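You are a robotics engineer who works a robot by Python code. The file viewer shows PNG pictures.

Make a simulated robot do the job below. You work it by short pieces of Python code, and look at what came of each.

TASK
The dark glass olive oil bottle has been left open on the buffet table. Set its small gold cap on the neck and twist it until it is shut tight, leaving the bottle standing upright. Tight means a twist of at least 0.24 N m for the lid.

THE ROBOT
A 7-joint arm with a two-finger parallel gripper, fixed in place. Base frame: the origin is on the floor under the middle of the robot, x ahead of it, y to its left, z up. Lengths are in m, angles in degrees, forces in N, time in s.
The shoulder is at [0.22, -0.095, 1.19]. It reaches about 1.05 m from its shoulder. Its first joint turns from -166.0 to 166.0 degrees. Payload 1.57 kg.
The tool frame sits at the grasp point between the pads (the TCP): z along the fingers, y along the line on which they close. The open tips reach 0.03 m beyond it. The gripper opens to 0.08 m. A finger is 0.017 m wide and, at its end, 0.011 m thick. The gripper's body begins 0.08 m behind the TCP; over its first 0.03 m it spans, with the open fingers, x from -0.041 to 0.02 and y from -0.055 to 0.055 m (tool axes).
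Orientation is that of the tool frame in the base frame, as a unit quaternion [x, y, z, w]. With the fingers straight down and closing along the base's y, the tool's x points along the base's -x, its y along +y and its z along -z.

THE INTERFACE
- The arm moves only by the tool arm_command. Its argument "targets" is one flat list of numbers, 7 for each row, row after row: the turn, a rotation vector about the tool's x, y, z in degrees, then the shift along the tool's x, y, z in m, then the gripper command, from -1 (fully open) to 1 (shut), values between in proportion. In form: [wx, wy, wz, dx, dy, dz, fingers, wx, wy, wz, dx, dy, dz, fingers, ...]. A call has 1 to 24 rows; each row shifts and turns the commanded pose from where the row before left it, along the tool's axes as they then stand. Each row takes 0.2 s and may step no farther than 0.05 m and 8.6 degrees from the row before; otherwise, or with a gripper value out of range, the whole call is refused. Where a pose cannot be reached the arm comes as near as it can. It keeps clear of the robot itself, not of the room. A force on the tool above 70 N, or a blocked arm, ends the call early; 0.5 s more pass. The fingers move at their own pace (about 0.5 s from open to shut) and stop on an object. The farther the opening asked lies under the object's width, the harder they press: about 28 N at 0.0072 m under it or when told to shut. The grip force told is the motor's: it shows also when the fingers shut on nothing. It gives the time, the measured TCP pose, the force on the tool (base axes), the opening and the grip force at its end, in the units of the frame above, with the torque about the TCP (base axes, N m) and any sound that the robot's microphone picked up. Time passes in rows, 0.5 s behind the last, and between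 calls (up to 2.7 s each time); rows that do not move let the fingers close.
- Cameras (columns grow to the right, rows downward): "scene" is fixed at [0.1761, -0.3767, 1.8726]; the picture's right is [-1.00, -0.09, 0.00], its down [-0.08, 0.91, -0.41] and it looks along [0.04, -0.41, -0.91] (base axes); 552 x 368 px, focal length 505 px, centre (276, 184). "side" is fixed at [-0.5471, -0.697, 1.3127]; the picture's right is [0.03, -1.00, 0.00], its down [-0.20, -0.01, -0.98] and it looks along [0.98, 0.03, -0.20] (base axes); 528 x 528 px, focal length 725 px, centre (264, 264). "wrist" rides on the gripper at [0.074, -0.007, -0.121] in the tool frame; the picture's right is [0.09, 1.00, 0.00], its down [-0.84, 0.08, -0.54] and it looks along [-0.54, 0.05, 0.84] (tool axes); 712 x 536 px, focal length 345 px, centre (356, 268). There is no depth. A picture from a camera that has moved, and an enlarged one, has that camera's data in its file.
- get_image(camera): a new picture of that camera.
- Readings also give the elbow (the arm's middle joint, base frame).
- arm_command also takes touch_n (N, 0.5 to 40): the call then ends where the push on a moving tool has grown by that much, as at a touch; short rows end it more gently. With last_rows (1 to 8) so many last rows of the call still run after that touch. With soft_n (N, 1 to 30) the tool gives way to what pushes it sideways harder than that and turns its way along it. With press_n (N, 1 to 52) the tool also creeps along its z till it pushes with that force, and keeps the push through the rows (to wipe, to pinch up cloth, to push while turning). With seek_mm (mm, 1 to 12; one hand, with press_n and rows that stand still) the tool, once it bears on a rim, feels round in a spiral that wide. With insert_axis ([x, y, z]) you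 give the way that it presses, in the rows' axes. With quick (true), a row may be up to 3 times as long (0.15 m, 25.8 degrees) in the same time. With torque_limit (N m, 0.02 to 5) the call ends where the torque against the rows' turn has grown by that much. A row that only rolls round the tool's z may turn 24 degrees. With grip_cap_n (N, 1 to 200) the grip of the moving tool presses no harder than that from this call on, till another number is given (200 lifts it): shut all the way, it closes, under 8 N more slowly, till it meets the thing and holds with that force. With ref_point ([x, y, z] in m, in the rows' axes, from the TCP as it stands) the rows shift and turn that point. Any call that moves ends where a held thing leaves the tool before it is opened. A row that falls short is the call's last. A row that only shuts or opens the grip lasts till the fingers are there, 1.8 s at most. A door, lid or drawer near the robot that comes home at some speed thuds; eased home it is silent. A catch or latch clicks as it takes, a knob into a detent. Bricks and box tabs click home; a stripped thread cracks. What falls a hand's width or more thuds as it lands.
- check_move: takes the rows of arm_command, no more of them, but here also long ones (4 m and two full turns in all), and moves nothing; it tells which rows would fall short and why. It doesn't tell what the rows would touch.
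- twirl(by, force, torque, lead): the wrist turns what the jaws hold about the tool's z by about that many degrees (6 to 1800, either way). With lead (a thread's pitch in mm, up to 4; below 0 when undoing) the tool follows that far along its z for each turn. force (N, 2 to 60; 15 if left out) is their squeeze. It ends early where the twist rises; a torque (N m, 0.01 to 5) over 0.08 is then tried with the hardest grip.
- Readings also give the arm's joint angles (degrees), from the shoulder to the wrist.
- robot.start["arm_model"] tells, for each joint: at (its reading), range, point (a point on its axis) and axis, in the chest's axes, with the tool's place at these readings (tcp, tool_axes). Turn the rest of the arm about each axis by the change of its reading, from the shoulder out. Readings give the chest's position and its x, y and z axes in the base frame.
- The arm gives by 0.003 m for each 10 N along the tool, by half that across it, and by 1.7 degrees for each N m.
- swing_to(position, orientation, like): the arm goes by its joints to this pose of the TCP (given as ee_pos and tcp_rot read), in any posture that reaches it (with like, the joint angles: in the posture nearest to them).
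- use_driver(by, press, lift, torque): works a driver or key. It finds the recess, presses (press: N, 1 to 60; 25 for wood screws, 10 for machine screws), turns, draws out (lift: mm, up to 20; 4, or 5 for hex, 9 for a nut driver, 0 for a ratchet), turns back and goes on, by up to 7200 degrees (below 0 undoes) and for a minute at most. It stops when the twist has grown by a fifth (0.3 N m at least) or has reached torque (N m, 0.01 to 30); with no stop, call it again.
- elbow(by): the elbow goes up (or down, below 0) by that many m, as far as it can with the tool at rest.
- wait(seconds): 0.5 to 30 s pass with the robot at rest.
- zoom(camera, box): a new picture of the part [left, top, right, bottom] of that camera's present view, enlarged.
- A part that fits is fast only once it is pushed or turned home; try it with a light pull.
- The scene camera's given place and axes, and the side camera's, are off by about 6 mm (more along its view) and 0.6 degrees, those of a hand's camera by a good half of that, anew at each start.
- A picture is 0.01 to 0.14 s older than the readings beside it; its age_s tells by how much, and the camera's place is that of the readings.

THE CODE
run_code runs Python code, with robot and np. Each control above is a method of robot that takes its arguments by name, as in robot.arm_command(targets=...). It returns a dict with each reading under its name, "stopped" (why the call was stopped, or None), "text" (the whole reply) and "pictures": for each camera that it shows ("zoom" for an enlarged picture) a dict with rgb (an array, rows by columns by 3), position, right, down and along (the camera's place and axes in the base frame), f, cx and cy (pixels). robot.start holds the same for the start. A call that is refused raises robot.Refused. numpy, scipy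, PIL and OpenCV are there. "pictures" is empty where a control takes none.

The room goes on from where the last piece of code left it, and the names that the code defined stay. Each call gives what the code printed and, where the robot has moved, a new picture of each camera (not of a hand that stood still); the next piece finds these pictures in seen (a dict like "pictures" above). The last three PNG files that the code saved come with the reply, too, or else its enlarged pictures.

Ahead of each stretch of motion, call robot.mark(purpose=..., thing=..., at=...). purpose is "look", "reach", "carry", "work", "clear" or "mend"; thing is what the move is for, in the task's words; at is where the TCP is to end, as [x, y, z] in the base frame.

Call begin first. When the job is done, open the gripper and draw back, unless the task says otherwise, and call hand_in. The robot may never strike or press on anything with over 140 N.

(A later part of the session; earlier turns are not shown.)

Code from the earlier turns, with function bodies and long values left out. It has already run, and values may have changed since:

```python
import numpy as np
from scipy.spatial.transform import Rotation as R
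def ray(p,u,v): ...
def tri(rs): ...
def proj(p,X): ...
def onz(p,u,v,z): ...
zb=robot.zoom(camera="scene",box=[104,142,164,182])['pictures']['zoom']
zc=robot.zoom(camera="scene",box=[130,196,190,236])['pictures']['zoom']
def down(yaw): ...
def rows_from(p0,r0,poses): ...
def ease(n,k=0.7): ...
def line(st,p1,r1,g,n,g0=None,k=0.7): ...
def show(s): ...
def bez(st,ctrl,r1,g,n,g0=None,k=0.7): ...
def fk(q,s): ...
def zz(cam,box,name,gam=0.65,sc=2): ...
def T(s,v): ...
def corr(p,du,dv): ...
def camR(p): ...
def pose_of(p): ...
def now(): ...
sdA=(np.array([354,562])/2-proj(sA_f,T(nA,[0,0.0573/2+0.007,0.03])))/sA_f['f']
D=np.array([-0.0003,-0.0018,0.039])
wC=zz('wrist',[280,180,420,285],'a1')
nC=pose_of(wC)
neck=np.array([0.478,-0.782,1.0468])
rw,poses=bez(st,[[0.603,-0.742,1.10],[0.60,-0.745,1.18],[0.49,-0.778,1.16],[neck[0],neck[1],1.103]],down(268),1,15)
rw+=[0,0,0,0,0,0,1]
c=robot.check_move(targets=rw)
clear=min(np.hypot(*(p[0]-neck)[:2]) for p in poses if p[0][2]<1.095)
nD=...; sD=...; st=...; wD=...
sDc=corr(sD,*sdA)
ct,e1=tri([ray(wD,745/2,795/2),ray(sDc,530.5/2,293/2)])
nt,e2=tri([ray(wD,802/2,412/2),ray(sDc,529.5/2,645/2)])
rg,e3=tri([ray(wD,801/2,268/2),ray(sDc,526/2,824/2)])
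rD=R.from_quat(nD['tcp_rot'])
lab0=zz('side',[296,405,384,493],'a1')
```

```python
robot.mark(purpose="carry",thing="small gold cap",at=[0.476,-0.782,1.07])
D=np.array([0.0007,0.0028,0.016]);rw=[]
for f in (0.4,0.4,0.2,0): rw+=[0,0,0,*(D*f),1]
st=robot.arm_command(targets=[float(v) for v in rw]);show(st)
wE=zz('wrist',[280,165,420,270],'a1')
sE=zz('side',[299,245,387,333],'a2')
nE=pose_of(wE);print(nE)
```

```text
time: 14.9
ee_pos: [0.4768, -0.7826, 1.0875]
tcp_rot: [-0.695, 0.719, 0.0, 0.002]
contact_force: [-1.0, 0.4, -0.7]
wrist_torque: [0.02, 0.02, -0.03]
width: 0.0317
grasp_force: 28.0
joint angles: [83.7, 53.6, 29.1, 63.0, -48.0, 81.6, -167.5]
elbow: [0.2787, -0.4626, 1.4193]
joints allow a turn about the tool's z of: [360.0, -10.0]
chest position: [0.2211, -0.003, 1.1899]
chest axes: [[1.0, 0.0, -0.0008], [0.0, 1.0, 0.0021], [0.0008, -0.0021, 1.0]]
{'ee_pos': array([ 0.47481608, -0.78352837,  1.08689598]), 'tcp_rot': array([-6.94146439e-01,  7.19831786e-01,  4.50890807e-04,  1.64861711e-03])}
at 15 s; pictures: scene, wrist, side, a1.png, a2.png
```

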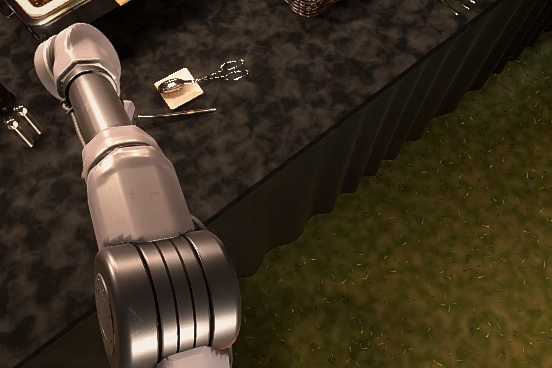

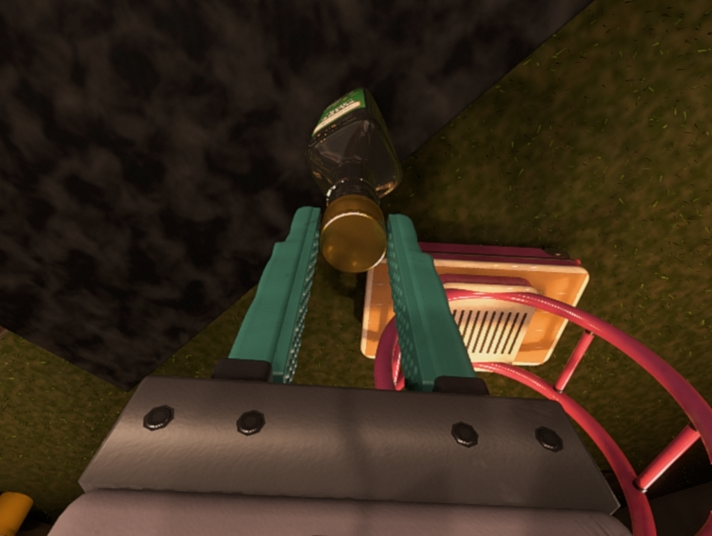

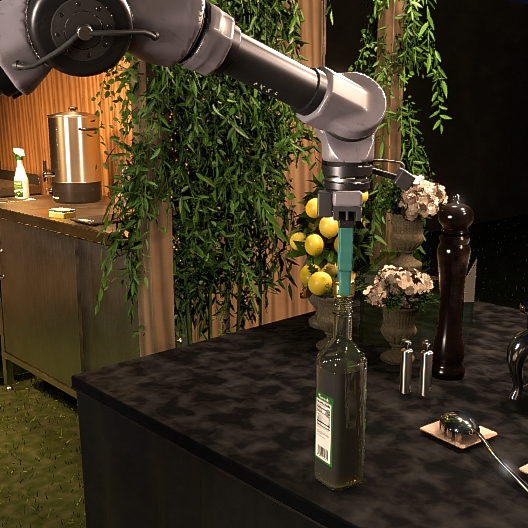

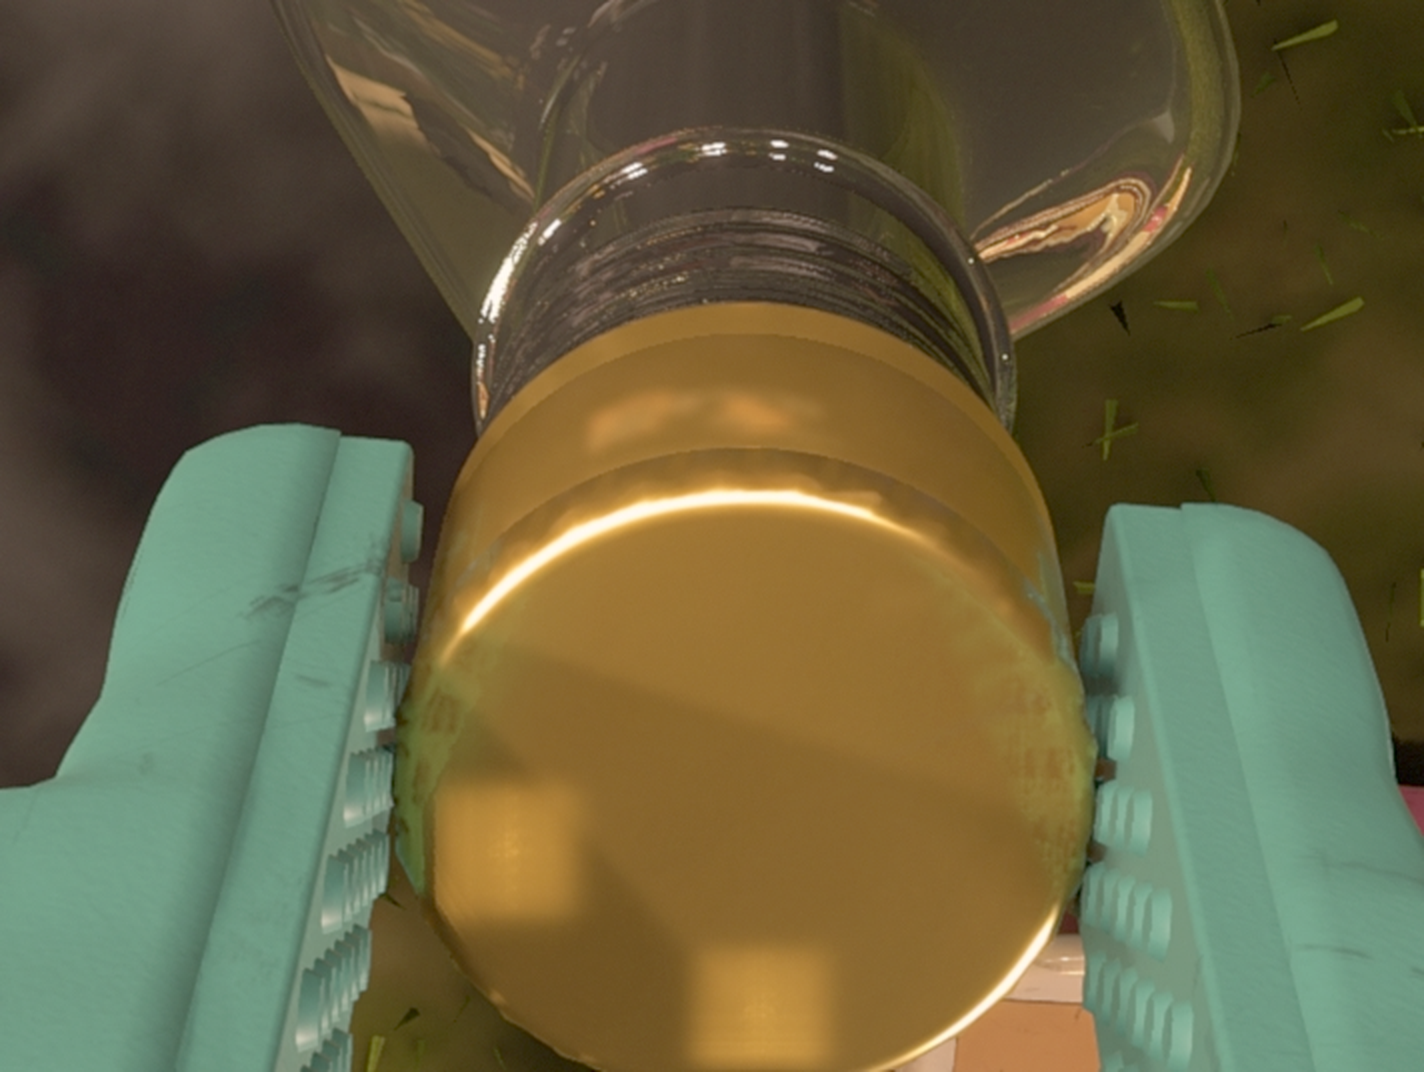

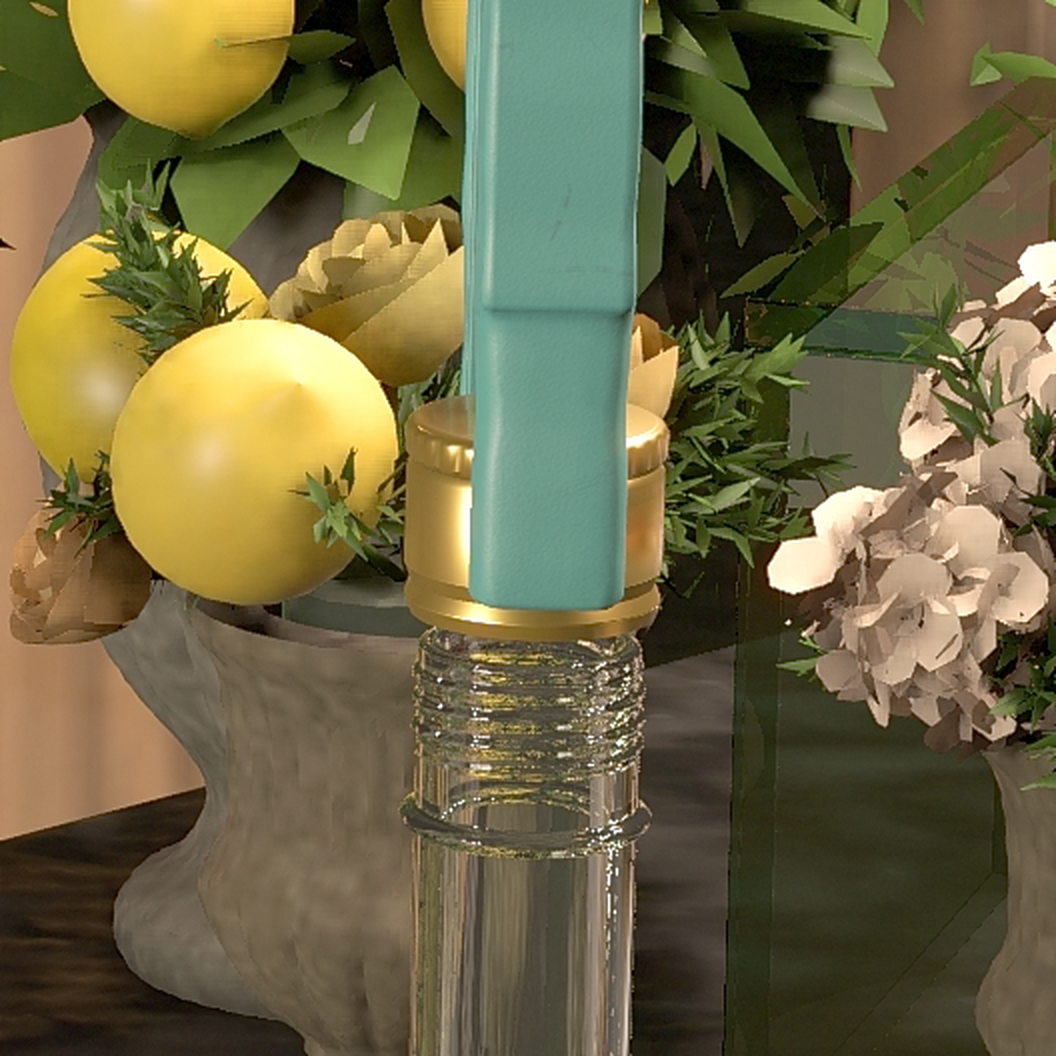

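```python
robot.mark(purpose="carry",thing="small gold cap",at=[0.477,-0.782,1.068])
rw=[0,0,0,-0.0004,-0.0003,0.003,1]+[0,0,0,0,0,0.003,1]*3+[0,0,0,0,0,0.002,1]*8
st=robot.arm_command(targets=rw,touch_n=4);show(st)
wF=zz('wrist',[280,165,420,270],'a1')
sF=zz('side',[299,245,387,333],'a2')
nF=pose_of(wF);print(nF)
```

```text
time: 17.4
ee_pos: [0.4767, -0.7824, 1.0658]
tcp_rot: [-0.695, 0.719, 0.001, 0.002]
contact_force: [-0.8, 0.7, 1.0]
wrist_torque: [0.02, 0.02, 0.01]
width: 0.0317
grasp_force: 28.0
joint angles: [84.3, 55.1, 30.4, 64.1, -49.2, 79.4, -165.4]
elbow: [0.277, -0.4683, 1.4081]
joints allow a turn about the tool's z of: [360.0, -10.0]
chest position: [0.2211, -0.0029, 1.1899]
chest axes: [[1.0, 0.0, -0.0007], [0.0, 1.0, 0.0021], [0.0007, -0.0021, 1.0]]
stopped in row 10: the force on the tool changed by as much as was asked; the commanded pose now lies on the row's line, as far along as the tool got
{'ee_pos': array([ 0.47626205, -0.78285481,  1.0647199 ]), 'tcp_rot': array([-6.94420629e-01,  7.19568120e-01,  7.85370228e-05,  1.30579781e-03])}
at 17 s; pictures: scene, wrist, side, a1.png, a2.png
```

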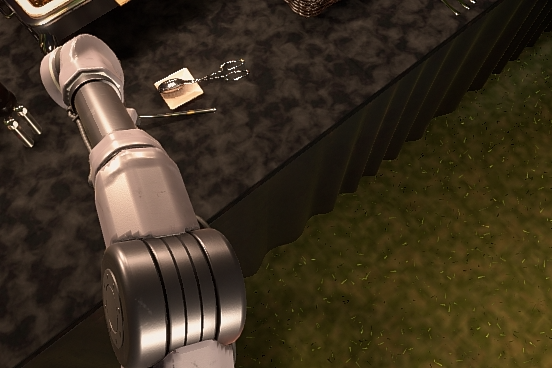

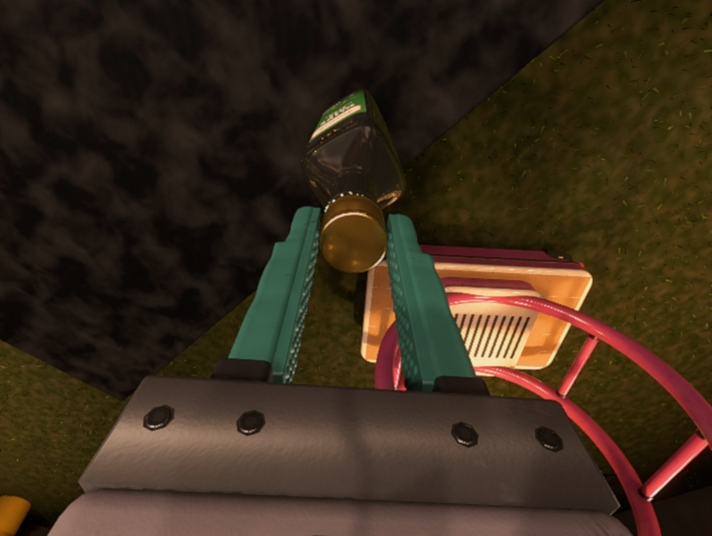

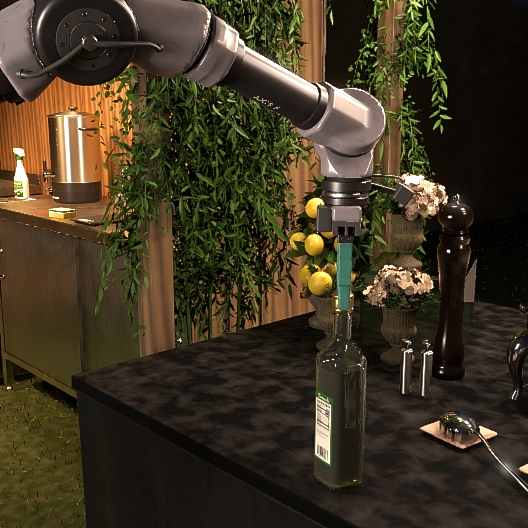

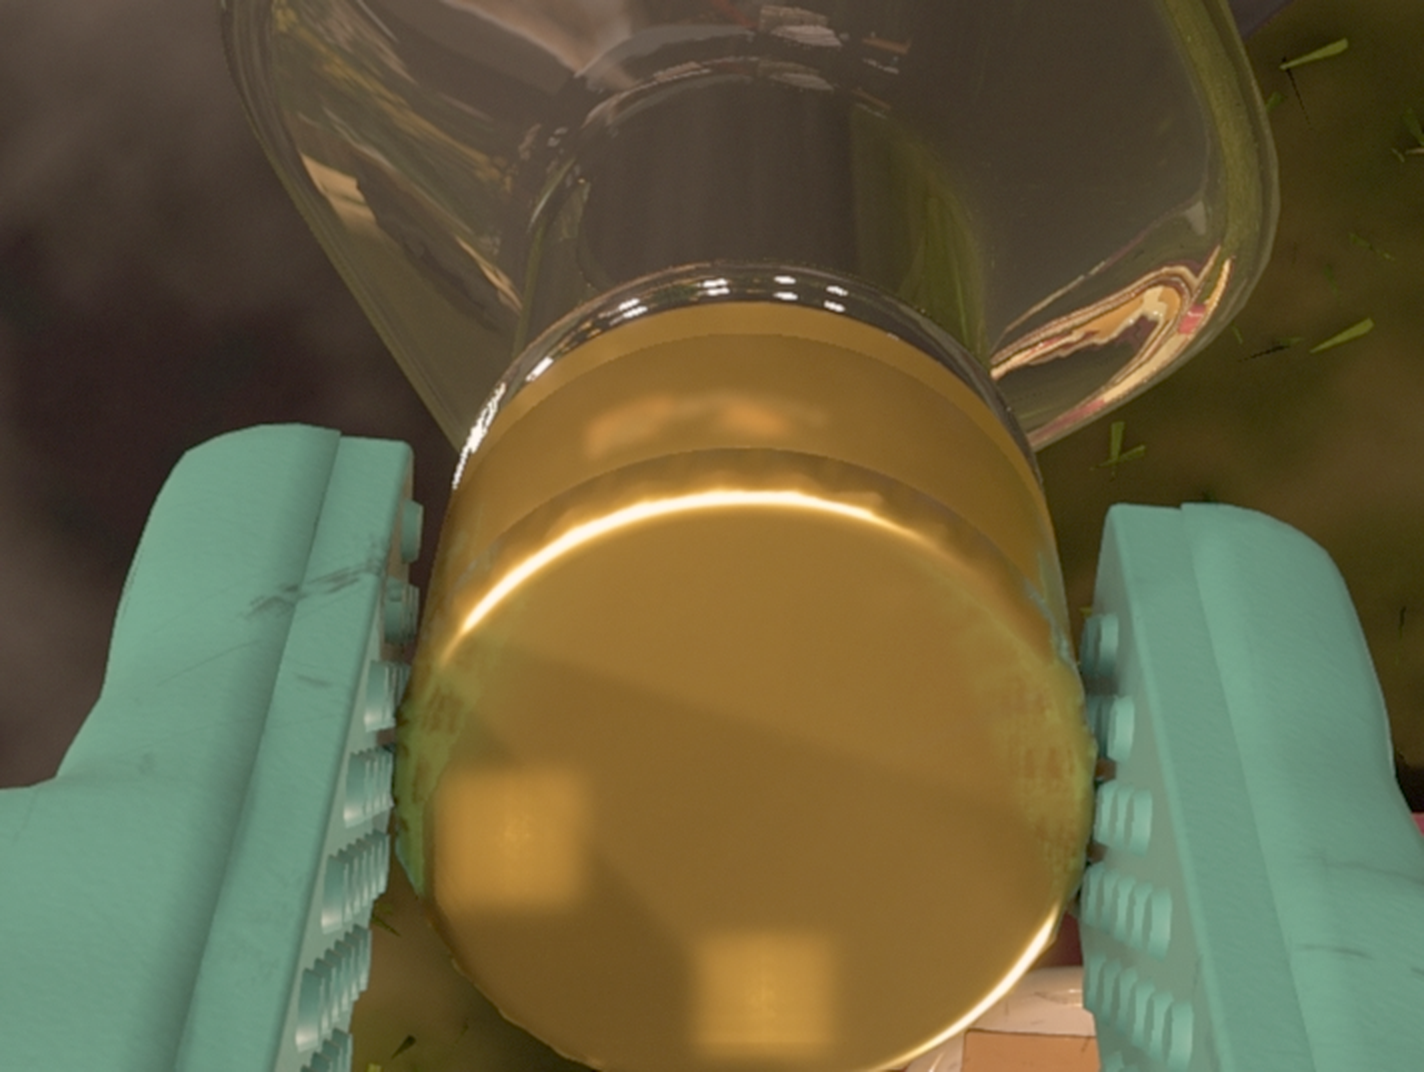

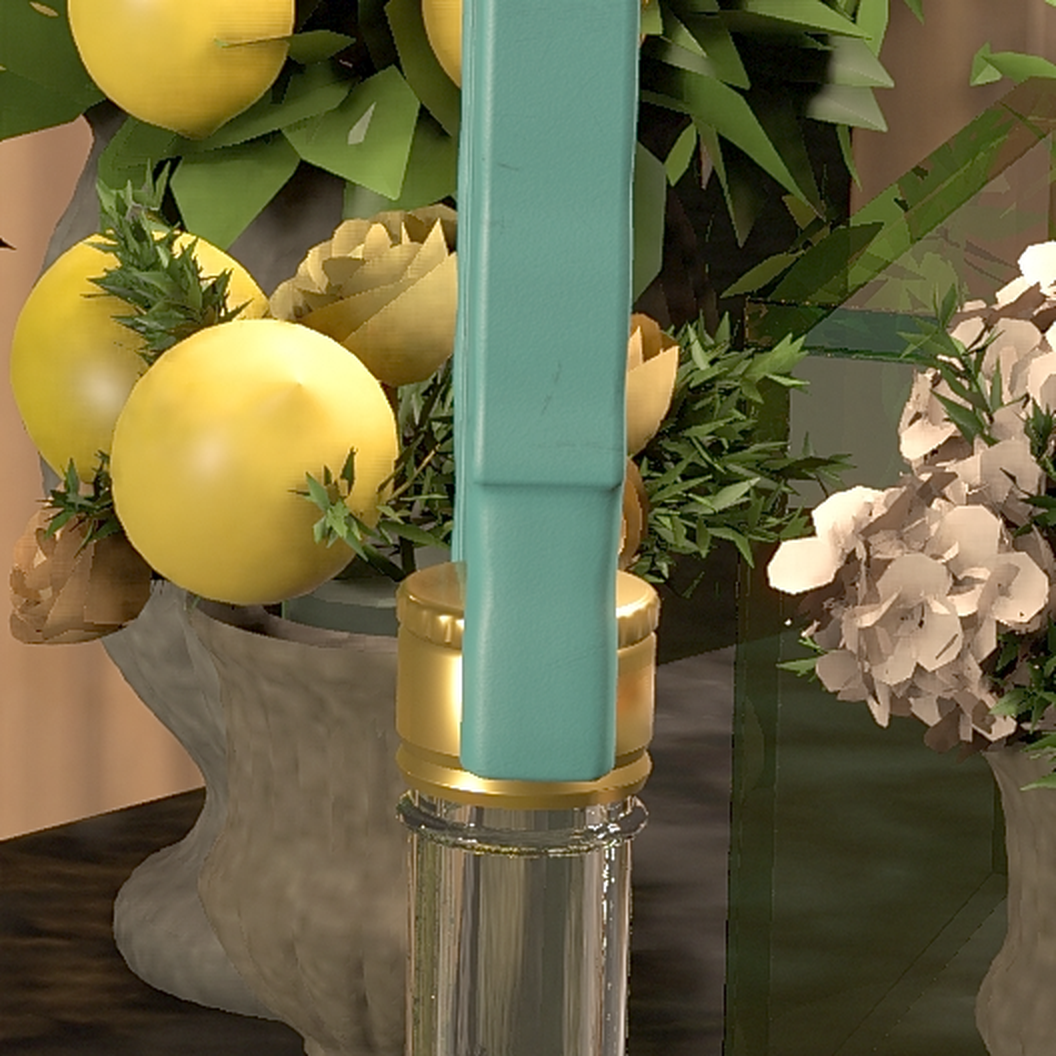

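```python
def yaw(s):
    x=R.from_quat(s['tcp_rot']).apply([1,0,0]);return np.degrees(np.arctan2(x[1],x[0]))%360
def look():
    w=zz('wrist',[250,80,490,280],'a1',sc=1)
    s=zz('side',[299,265,387,353],'a2')
    l=zz('side',[296,405,384,493],'a3')
    n=pose_of(w);print(n['ee_pos'],yaw(n));return w,s,l
robot.mark(purpose="work",thing="small gold cap",at=[0.477,-0.782,1.062])
rw=[0,0,0,0,0,0,1]*2+[0,0,7,0,0,0,1]+[0,0,13,0,0,0,1]*16
st=robot.arm_command(targets=rw,press_n=14,torque_limit=0.15);show(st)
L1=look()
```

```text
time: 21.6
ee_pos: [0.4768, -0.7834, 1.0653]
tcp_rot: [0.893, 0.45, -0.001, -0.002]
contact_force: [-0.8, 2.8, 13.4]
wrist_torque: [0.15, 0.18, 0.03]
width: 0.0317
grasp_force: 27.9
joint angles: [61.5, 53.3, -16.0, 63.4, -7.7, 76.9, 27.6]
elbow: [0.387, -0.4259, 1.4176]
joints allow a turn about the tool's z of: [210.0, -220.0]
chest position: [0.2205, -0.0023, 1.1902]
chest axes: [[1.0, 0.0, -0.0007], [0.0, 1.0, 0.0014], [0.0007, -0.0014, 1.0]]
[ 0.47814224 -0.78524546  1.06383887] 53.41050217139049
at 22 s; pictures: scene, wrist, side, a1.png, a2.png, a3.png
```

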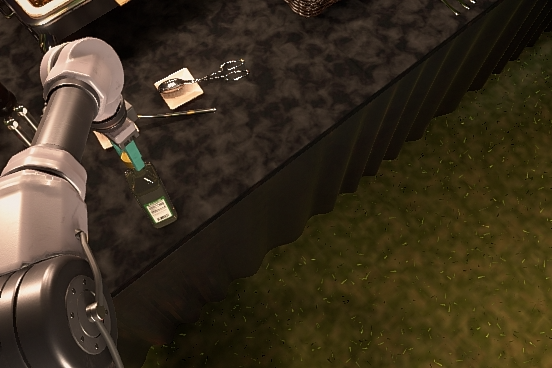

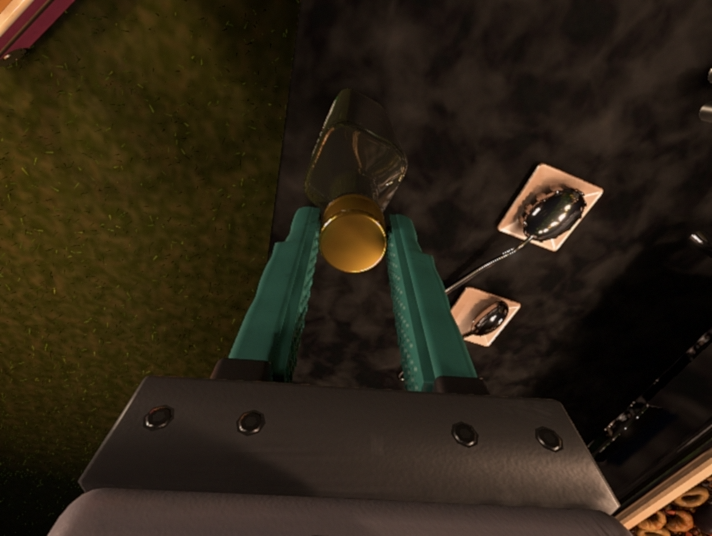

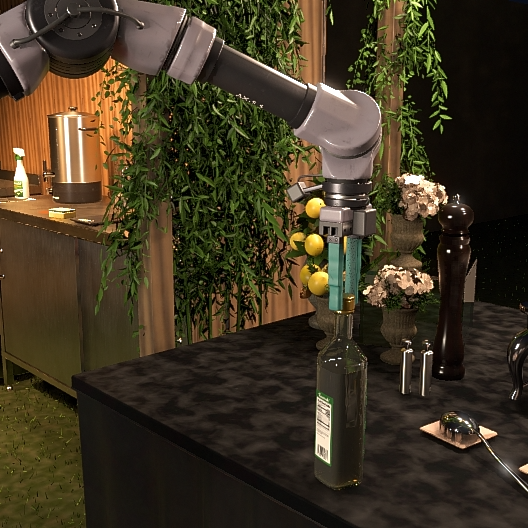

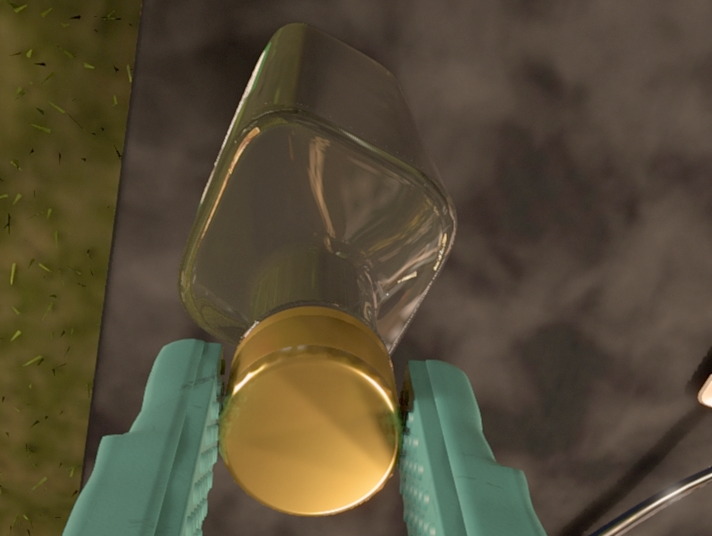

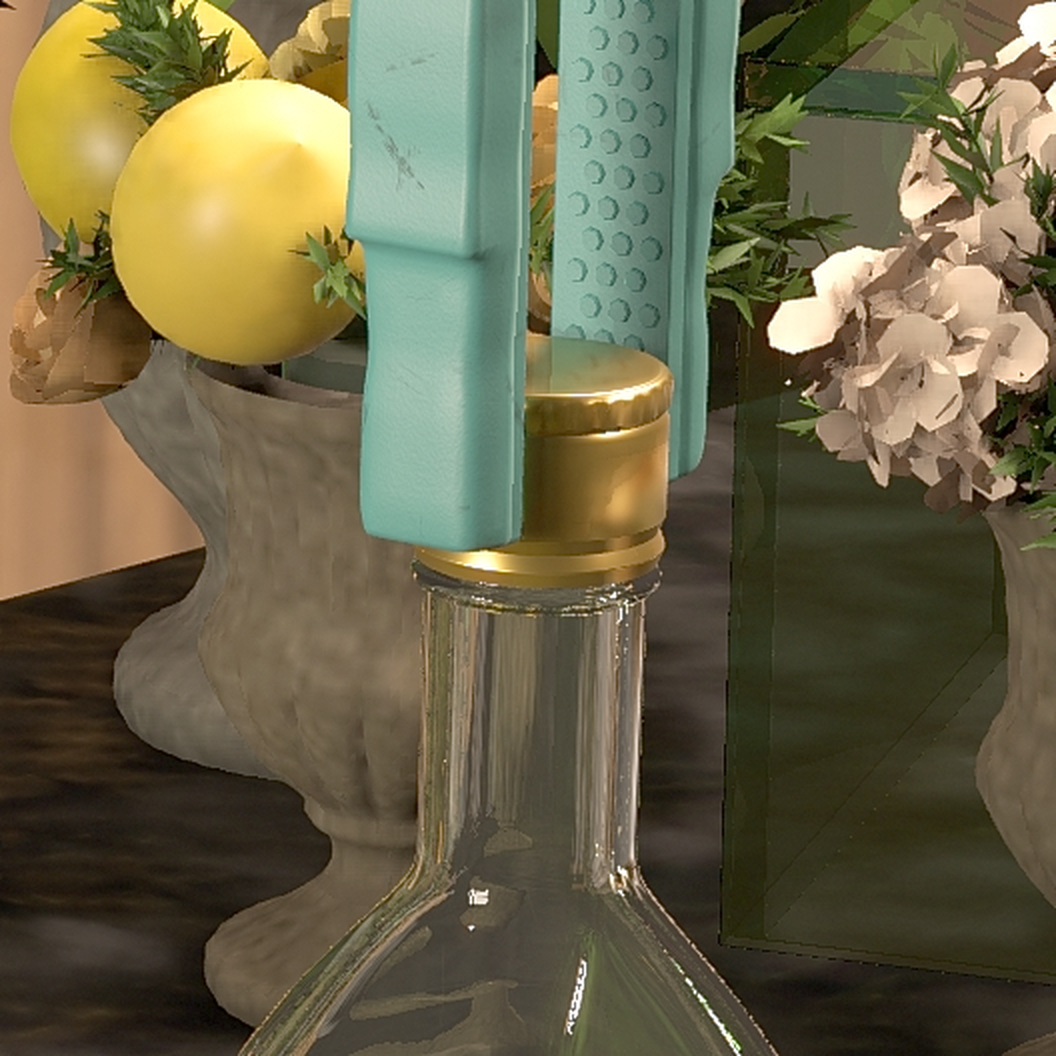

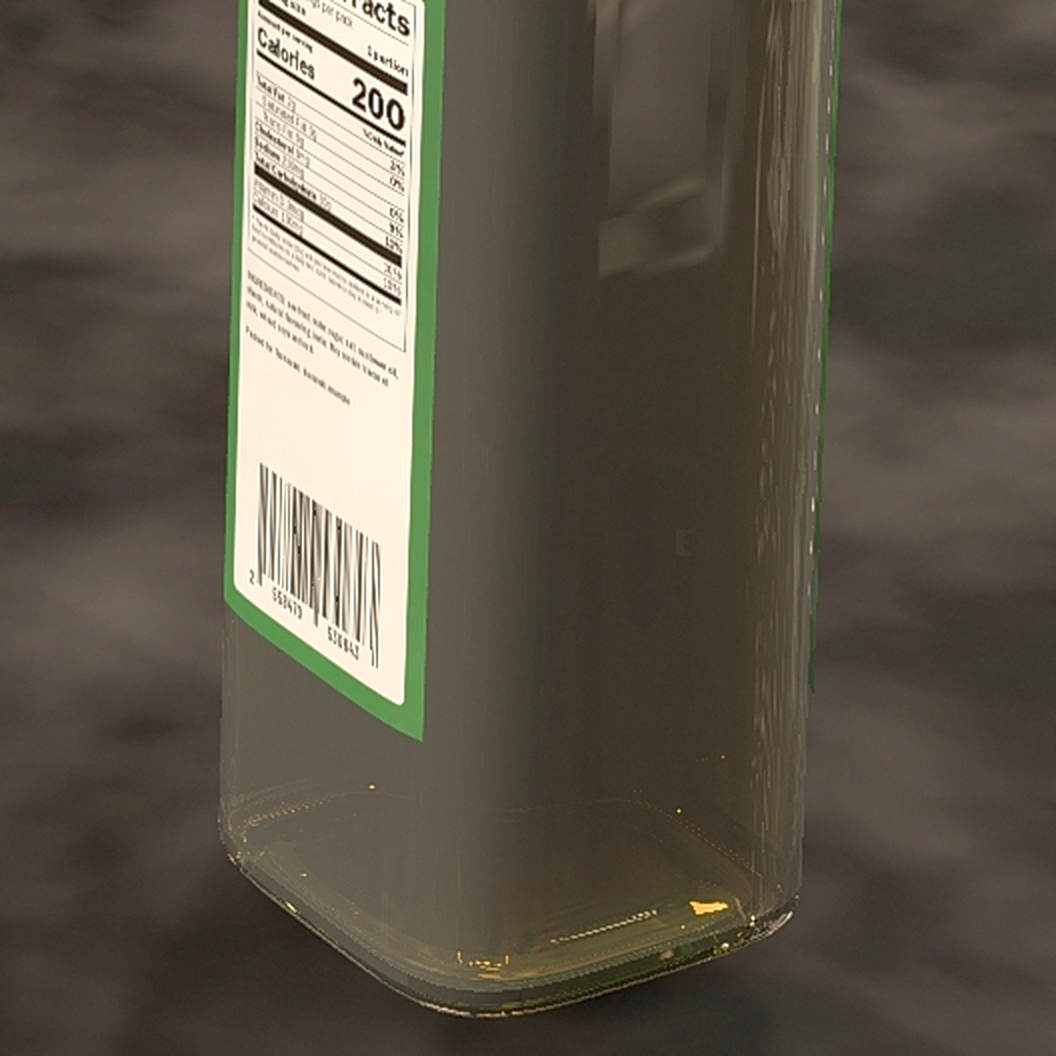

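```python
zb1=zz('scene',[104,142,164,182],'a1',gam=0.6)
zc1=zz('scene',[130,196,190,236],'a2',gam=0.6)
import cv2
def shift(a,b,box,m=14):
    l,t,r,bt=box
    A_=cv2.cvtColor(a['rgb'],cv2.COLOR_RGB2GRAY);B_=cv2.cvtColor(b['rgb'],cv2.COLOR_RGB2GRAY)
    f=lambda x:cv2.resize(x,None,fx=4,fy=4,interpolation=cv2.INTER_CUBIC)
    res=cv2.matchTemplate(f(B_[t-m:bt+m,l-m:r+m]),f(A_[t:bt,l:r]),cv2.TM_CCOEFF_NORMED)
    _,v,_,loc=cv2.minMaxLoc(res);return np.array(loc)/4-m,round(v,2)
print('scene barcode',shift(zc,zc1,(240,150,390,250)),'title',shift(zc,zc1,(160,20,310,110)),'shoulder',shift(zb,zb1,(350,170,500,340)))
print('side barcode',shift(lab0,L1[2],(115,220,215,370)),'top',shift(lab0,L1[2],(120,20,220,100)))
```

```text
scene barcode (array([-5.75,  0.  ]), 0.98) title (array([-5.25, -1.5 ]), 0.95) shoulder (array([-2.25, -3.5 ]), 0.62)
side barcode (array([-1.5, -3.5]), 0.92) top (array([ 0.  , -3.25]), 0.9)
at 22 s; pictures: a1.png, a2.png
```

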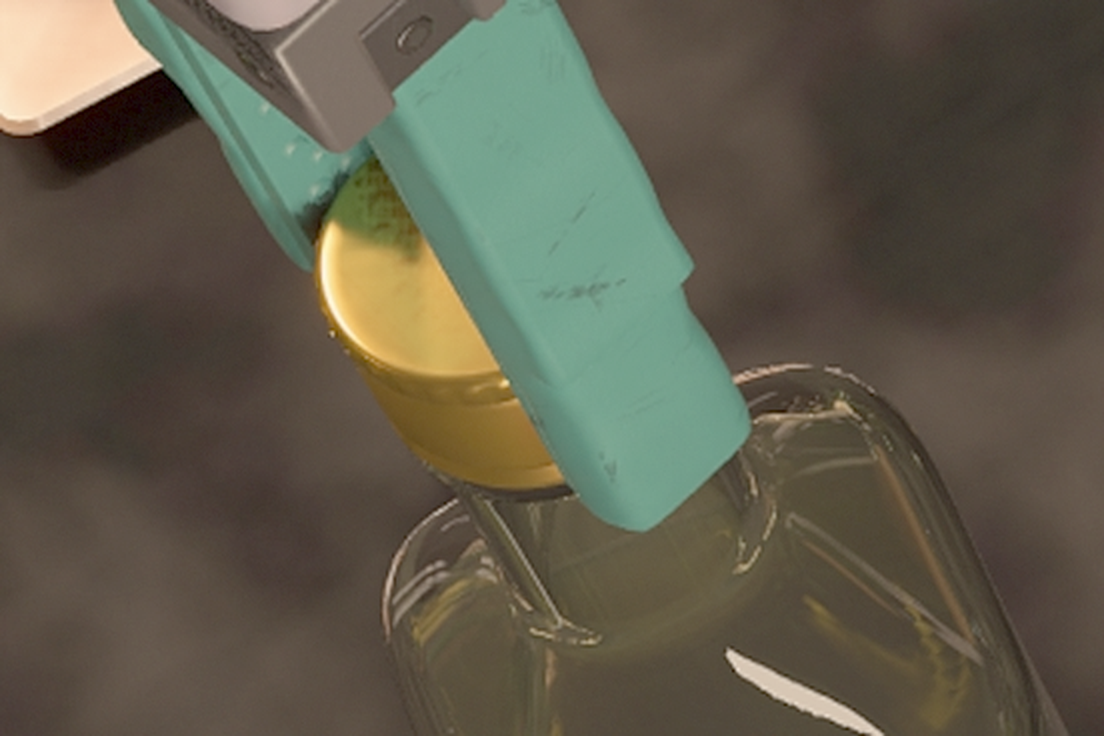

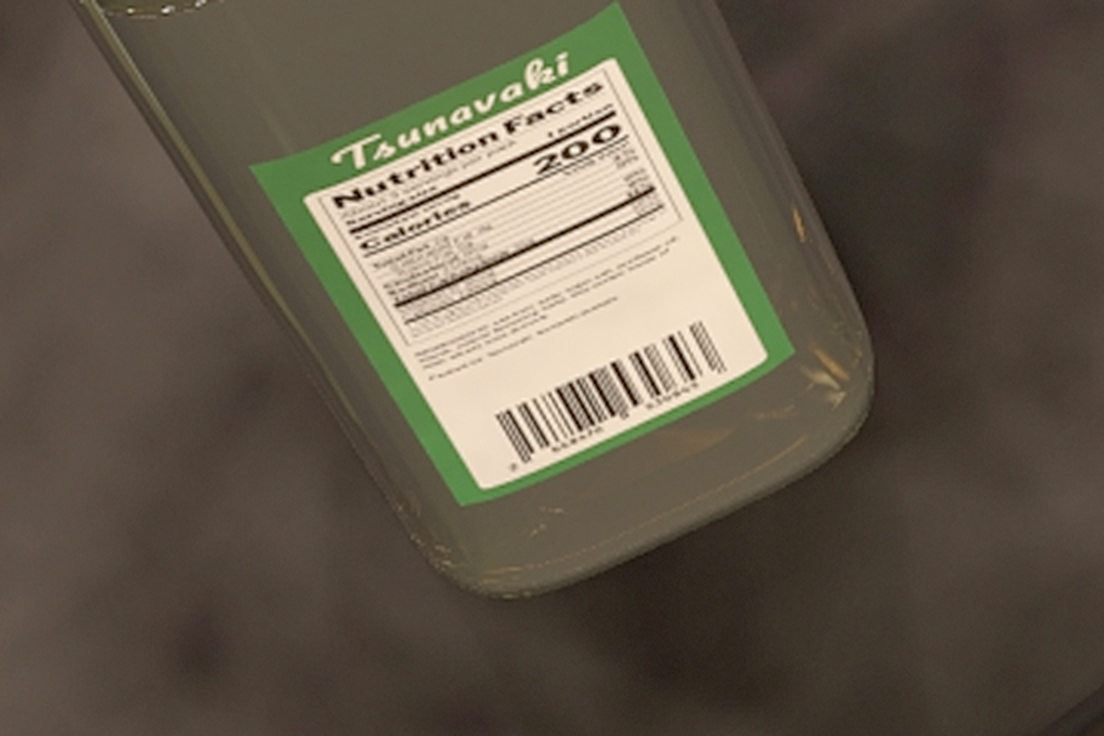

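```python
robot.mark(purpose="work",thing="small gold cap",at=[0.477,-0.782,1.063])
d=R.from_quat(st['tcp_rot']).inv().apply([0,0.0018,0])/2
rw=[0,0,3,d[0],d[1],0,1]+[0,0,4,d[0],d[1],0,1]+[0,0,4.5,0,0,0,1]*22
st=robot.arm_command(targets=[float(v) for v in rw],press_n=23,torque_limit=0.30);show(st)
L2=look()
```

```text
time: 27.1
ee_pos: [0.4772, -0.7826, 1.0637]
tcp_rot: [0.99, -0.139, 0.001, 0.004]
contact_force: [-0.6, 0.6, 2.7]
wrist_torque: [0.02, 0.01, -0.03]
width: 0.0317
grasp_force: 28.0
joint angles: [53.1, 55.9, -33.7, 64.6, 7.4, 79.2, 87.6]
elbow: [0.4334, -0.4105, 1.4057]
joints allow a turn about the tool's z of: [140.0, -290.0]
chest position: [0.2202, -0.0025, 1.1891]
chest axes: [[1.0, 0.0, -0.0008], [0.0, 1.0, 0.0018], [0.0008, -0.0018, 1.0]]
stopped in row 17: the torque grew by the amount asked; the commanded pose is now the measured one
[ 0.47601936 -0.78452415  1.0619701 ] 343.95107718981075
at 27 s; pictures: scene, wrist, side, a1.png, a2.png, a3.png
```

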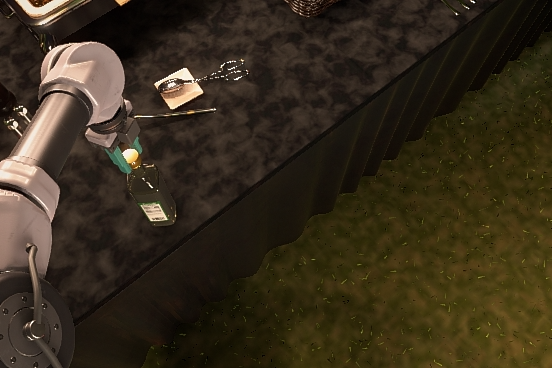

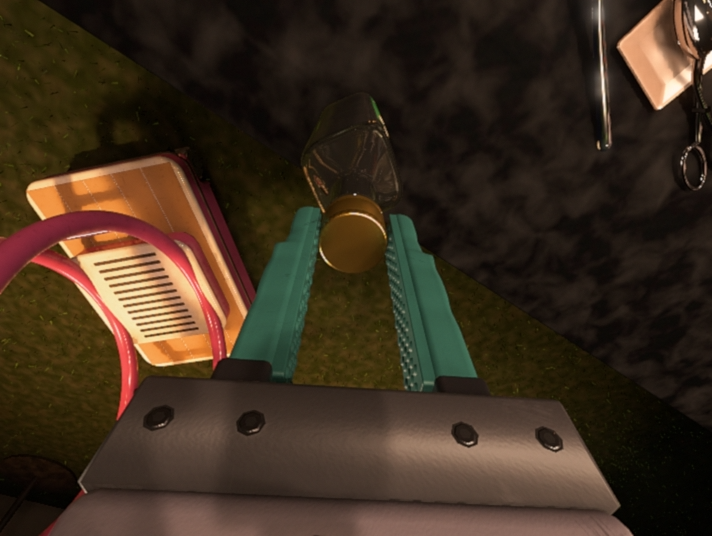

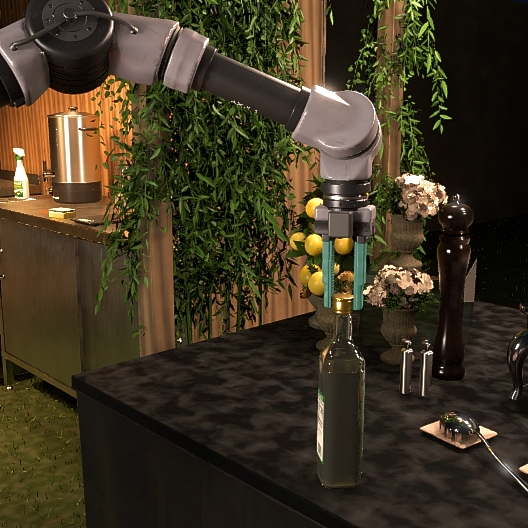

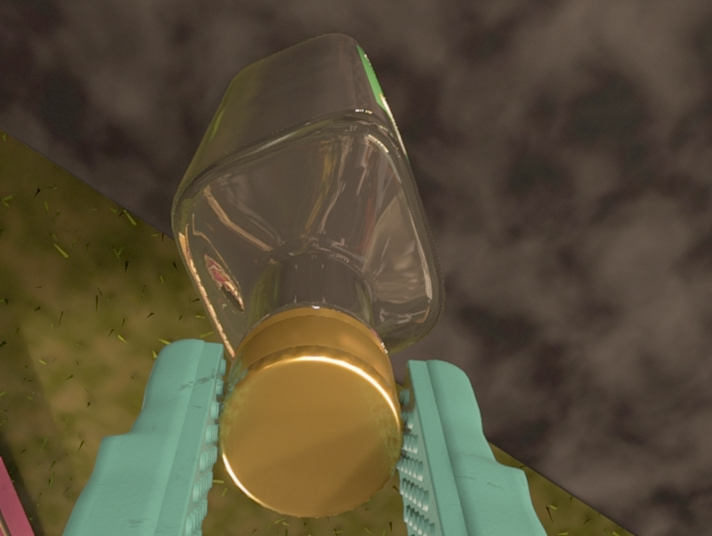

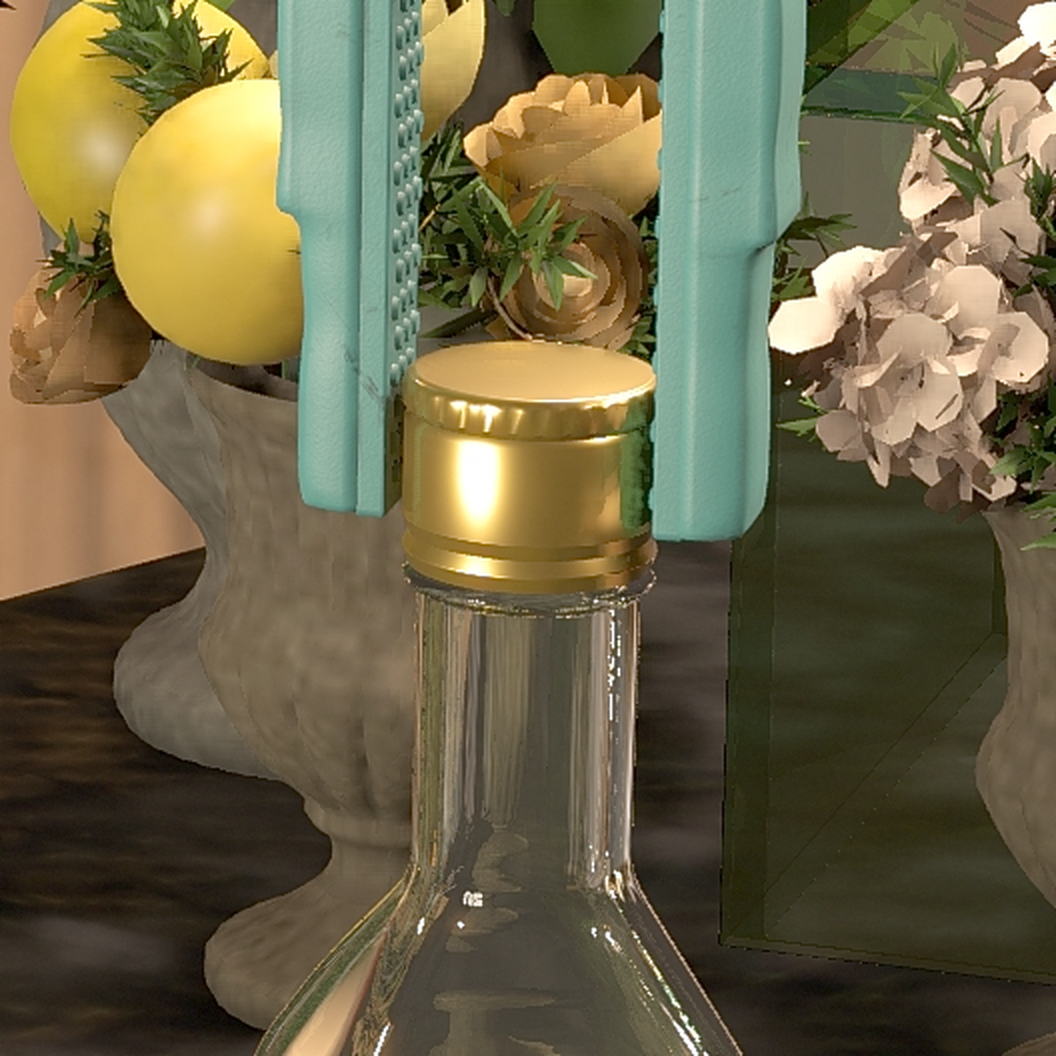

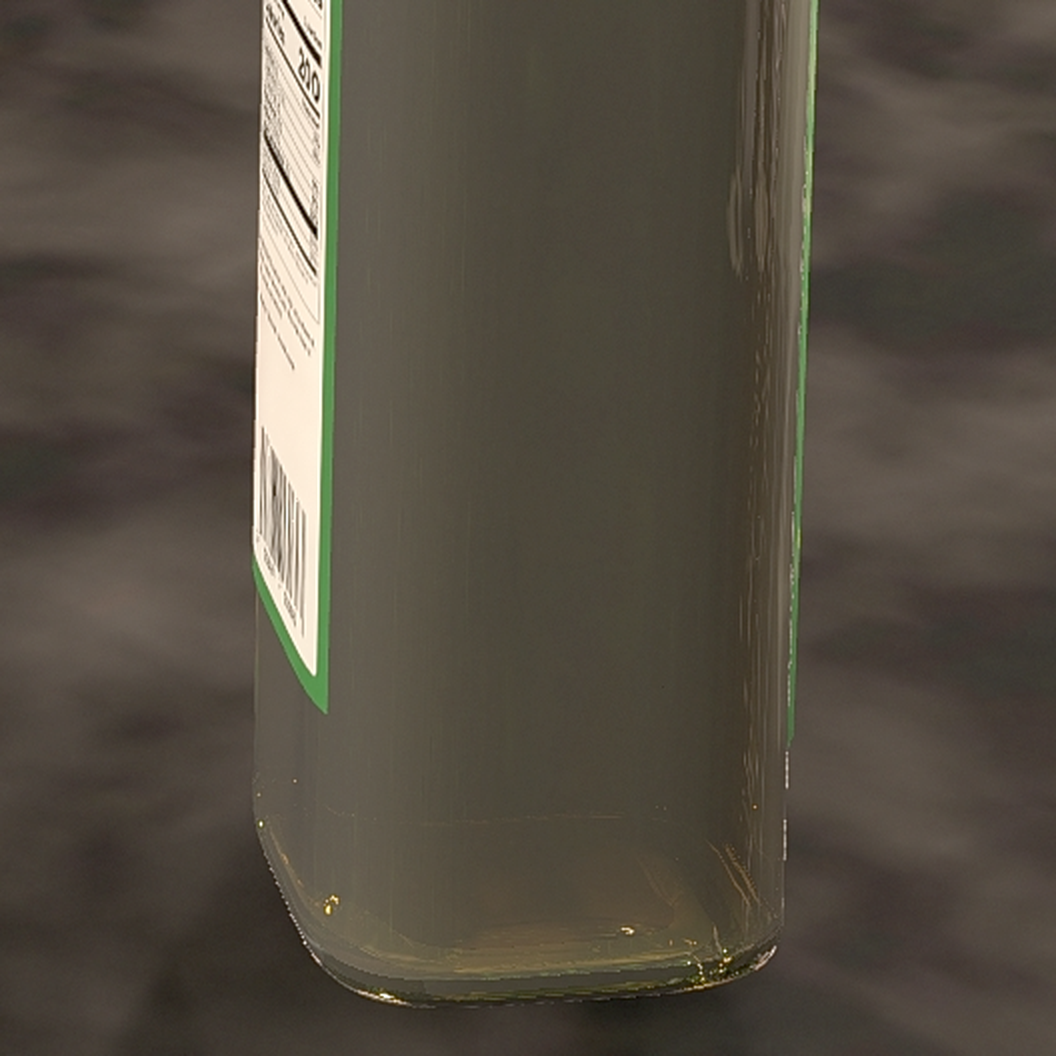

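```python
zc2=zz('scene',[130,196,190,236],'a2',gam=0.6)
# label's lower corners in the side view, before and after
zl=tri([ray(zc,803/2,349/2),ray(lab0,428/2,746/2)]);zl2=tri([ray(zc,473/2,507/2),ray(lab0,227/2,608/2)]);print(zl,zl2)
z=zl[0][2]
def ang(p,a,b):
    A_=onz(p,a[0]/2,a[1]/2,z);B_=onz(p,b[0]/2,b[1]/2,z);d=B_-A_;return np.degrees(np.arctan2(d[1],d[0])),np.linalg.norm(d)
print(ang(zc,(803,349),(473,507)),ang(lab0,(428,746),(227,608)),ang(L2[2],(327,713),(253,567)))
```

```text
(array([ 0.44205883, -0.76309146,  0.80270713]), [np.float64(0.000494751940483662), np.float64(0.0004947519404838176)]) (array([ 0.47889325, -0.73958497,  0.80221767]), [np.float64(0.0006624421606599221), np.float64(0.0006624421606601883)])
(np.float64(33.048518594623), np.float64(0.043720503037066025)) (np.float64(33.02001769319261), np.float64(0.04293158397969303)) (np.float64(11.00380317632295), np.float64(0.04009773337045449))
at 27 s; pictures: a2.png
```

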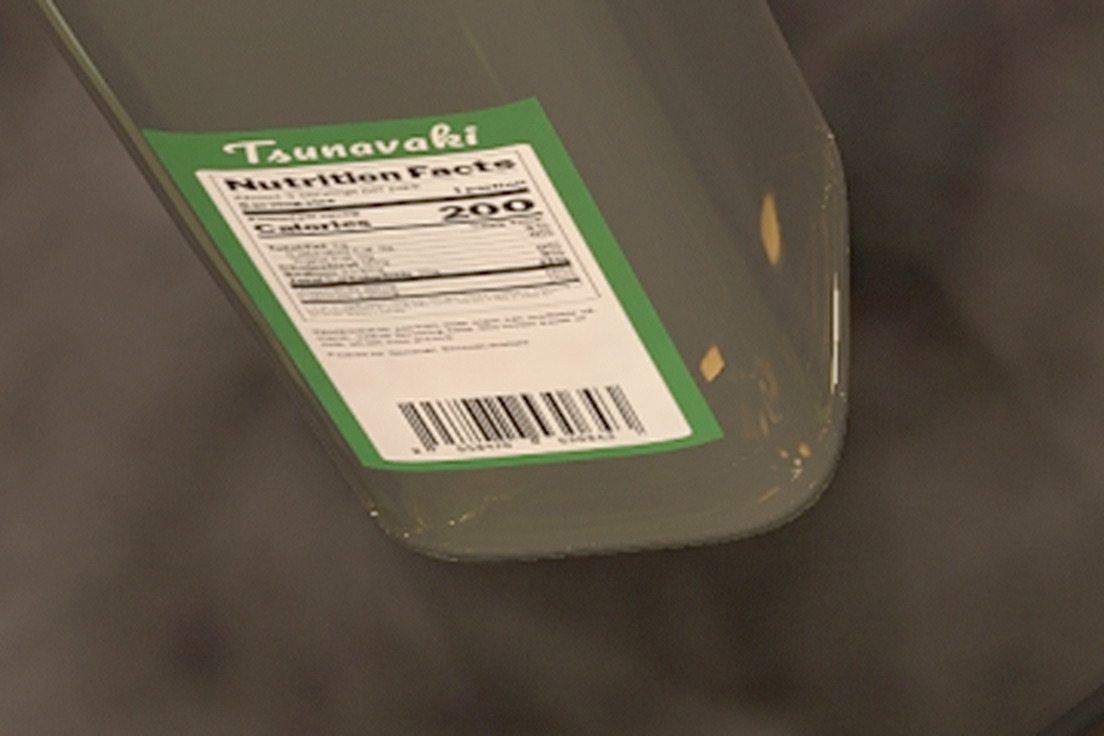

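```python
print(ang(zc2,(723,437),(363,466)))
robot.mark(purpose="work",thing="small gold cap",at=[0.477,-0.782,1.063])
rw=[0,0,0,0,0,0,1]*5+[0,0,1,0,0,0,1]*4
st=robot.arm_command(targets=rw,press_n=34);show(st)
L3=look()
zc3=zz('scene',[130,196,190,236],'a3',gam=0.6)
```

```text
(np.float64(9.872647383899693), np.float64(0.04386628651347154))
time: 29.4
ee_pos: [0.4777, -0.784, 1.062]
tcp_rot: [0.985, -0.17, 0.005, 0.003]
contact_force: [-0.4, 3.0, 31.5]
wrist_torque: [0.17, -0.06, 0.19]
width: 0.0316
grasp_force: 28.0
joint angles: [53.0, 56.5, -34.3, 64.2, 8.6, 79.4, 90.4]
elbow: [0.4319, -0.4137, 1.4024]
joints allow a turn about the tool's z of: [140.0, -300.0]
chest position: [0.2199, -0.0013, 1.1894]
chest axes: [[1.0, 0.0, -0.0003], [0.0, 1.0, 0.0004], [0.0003, -0.0004, 1.0]]
[ 0.47700167 -0.78517191  1.06103505] 340.4156110306898
at 29 s; pictures: scene, wrist, side, a1.png, a2.png, a3.png
```

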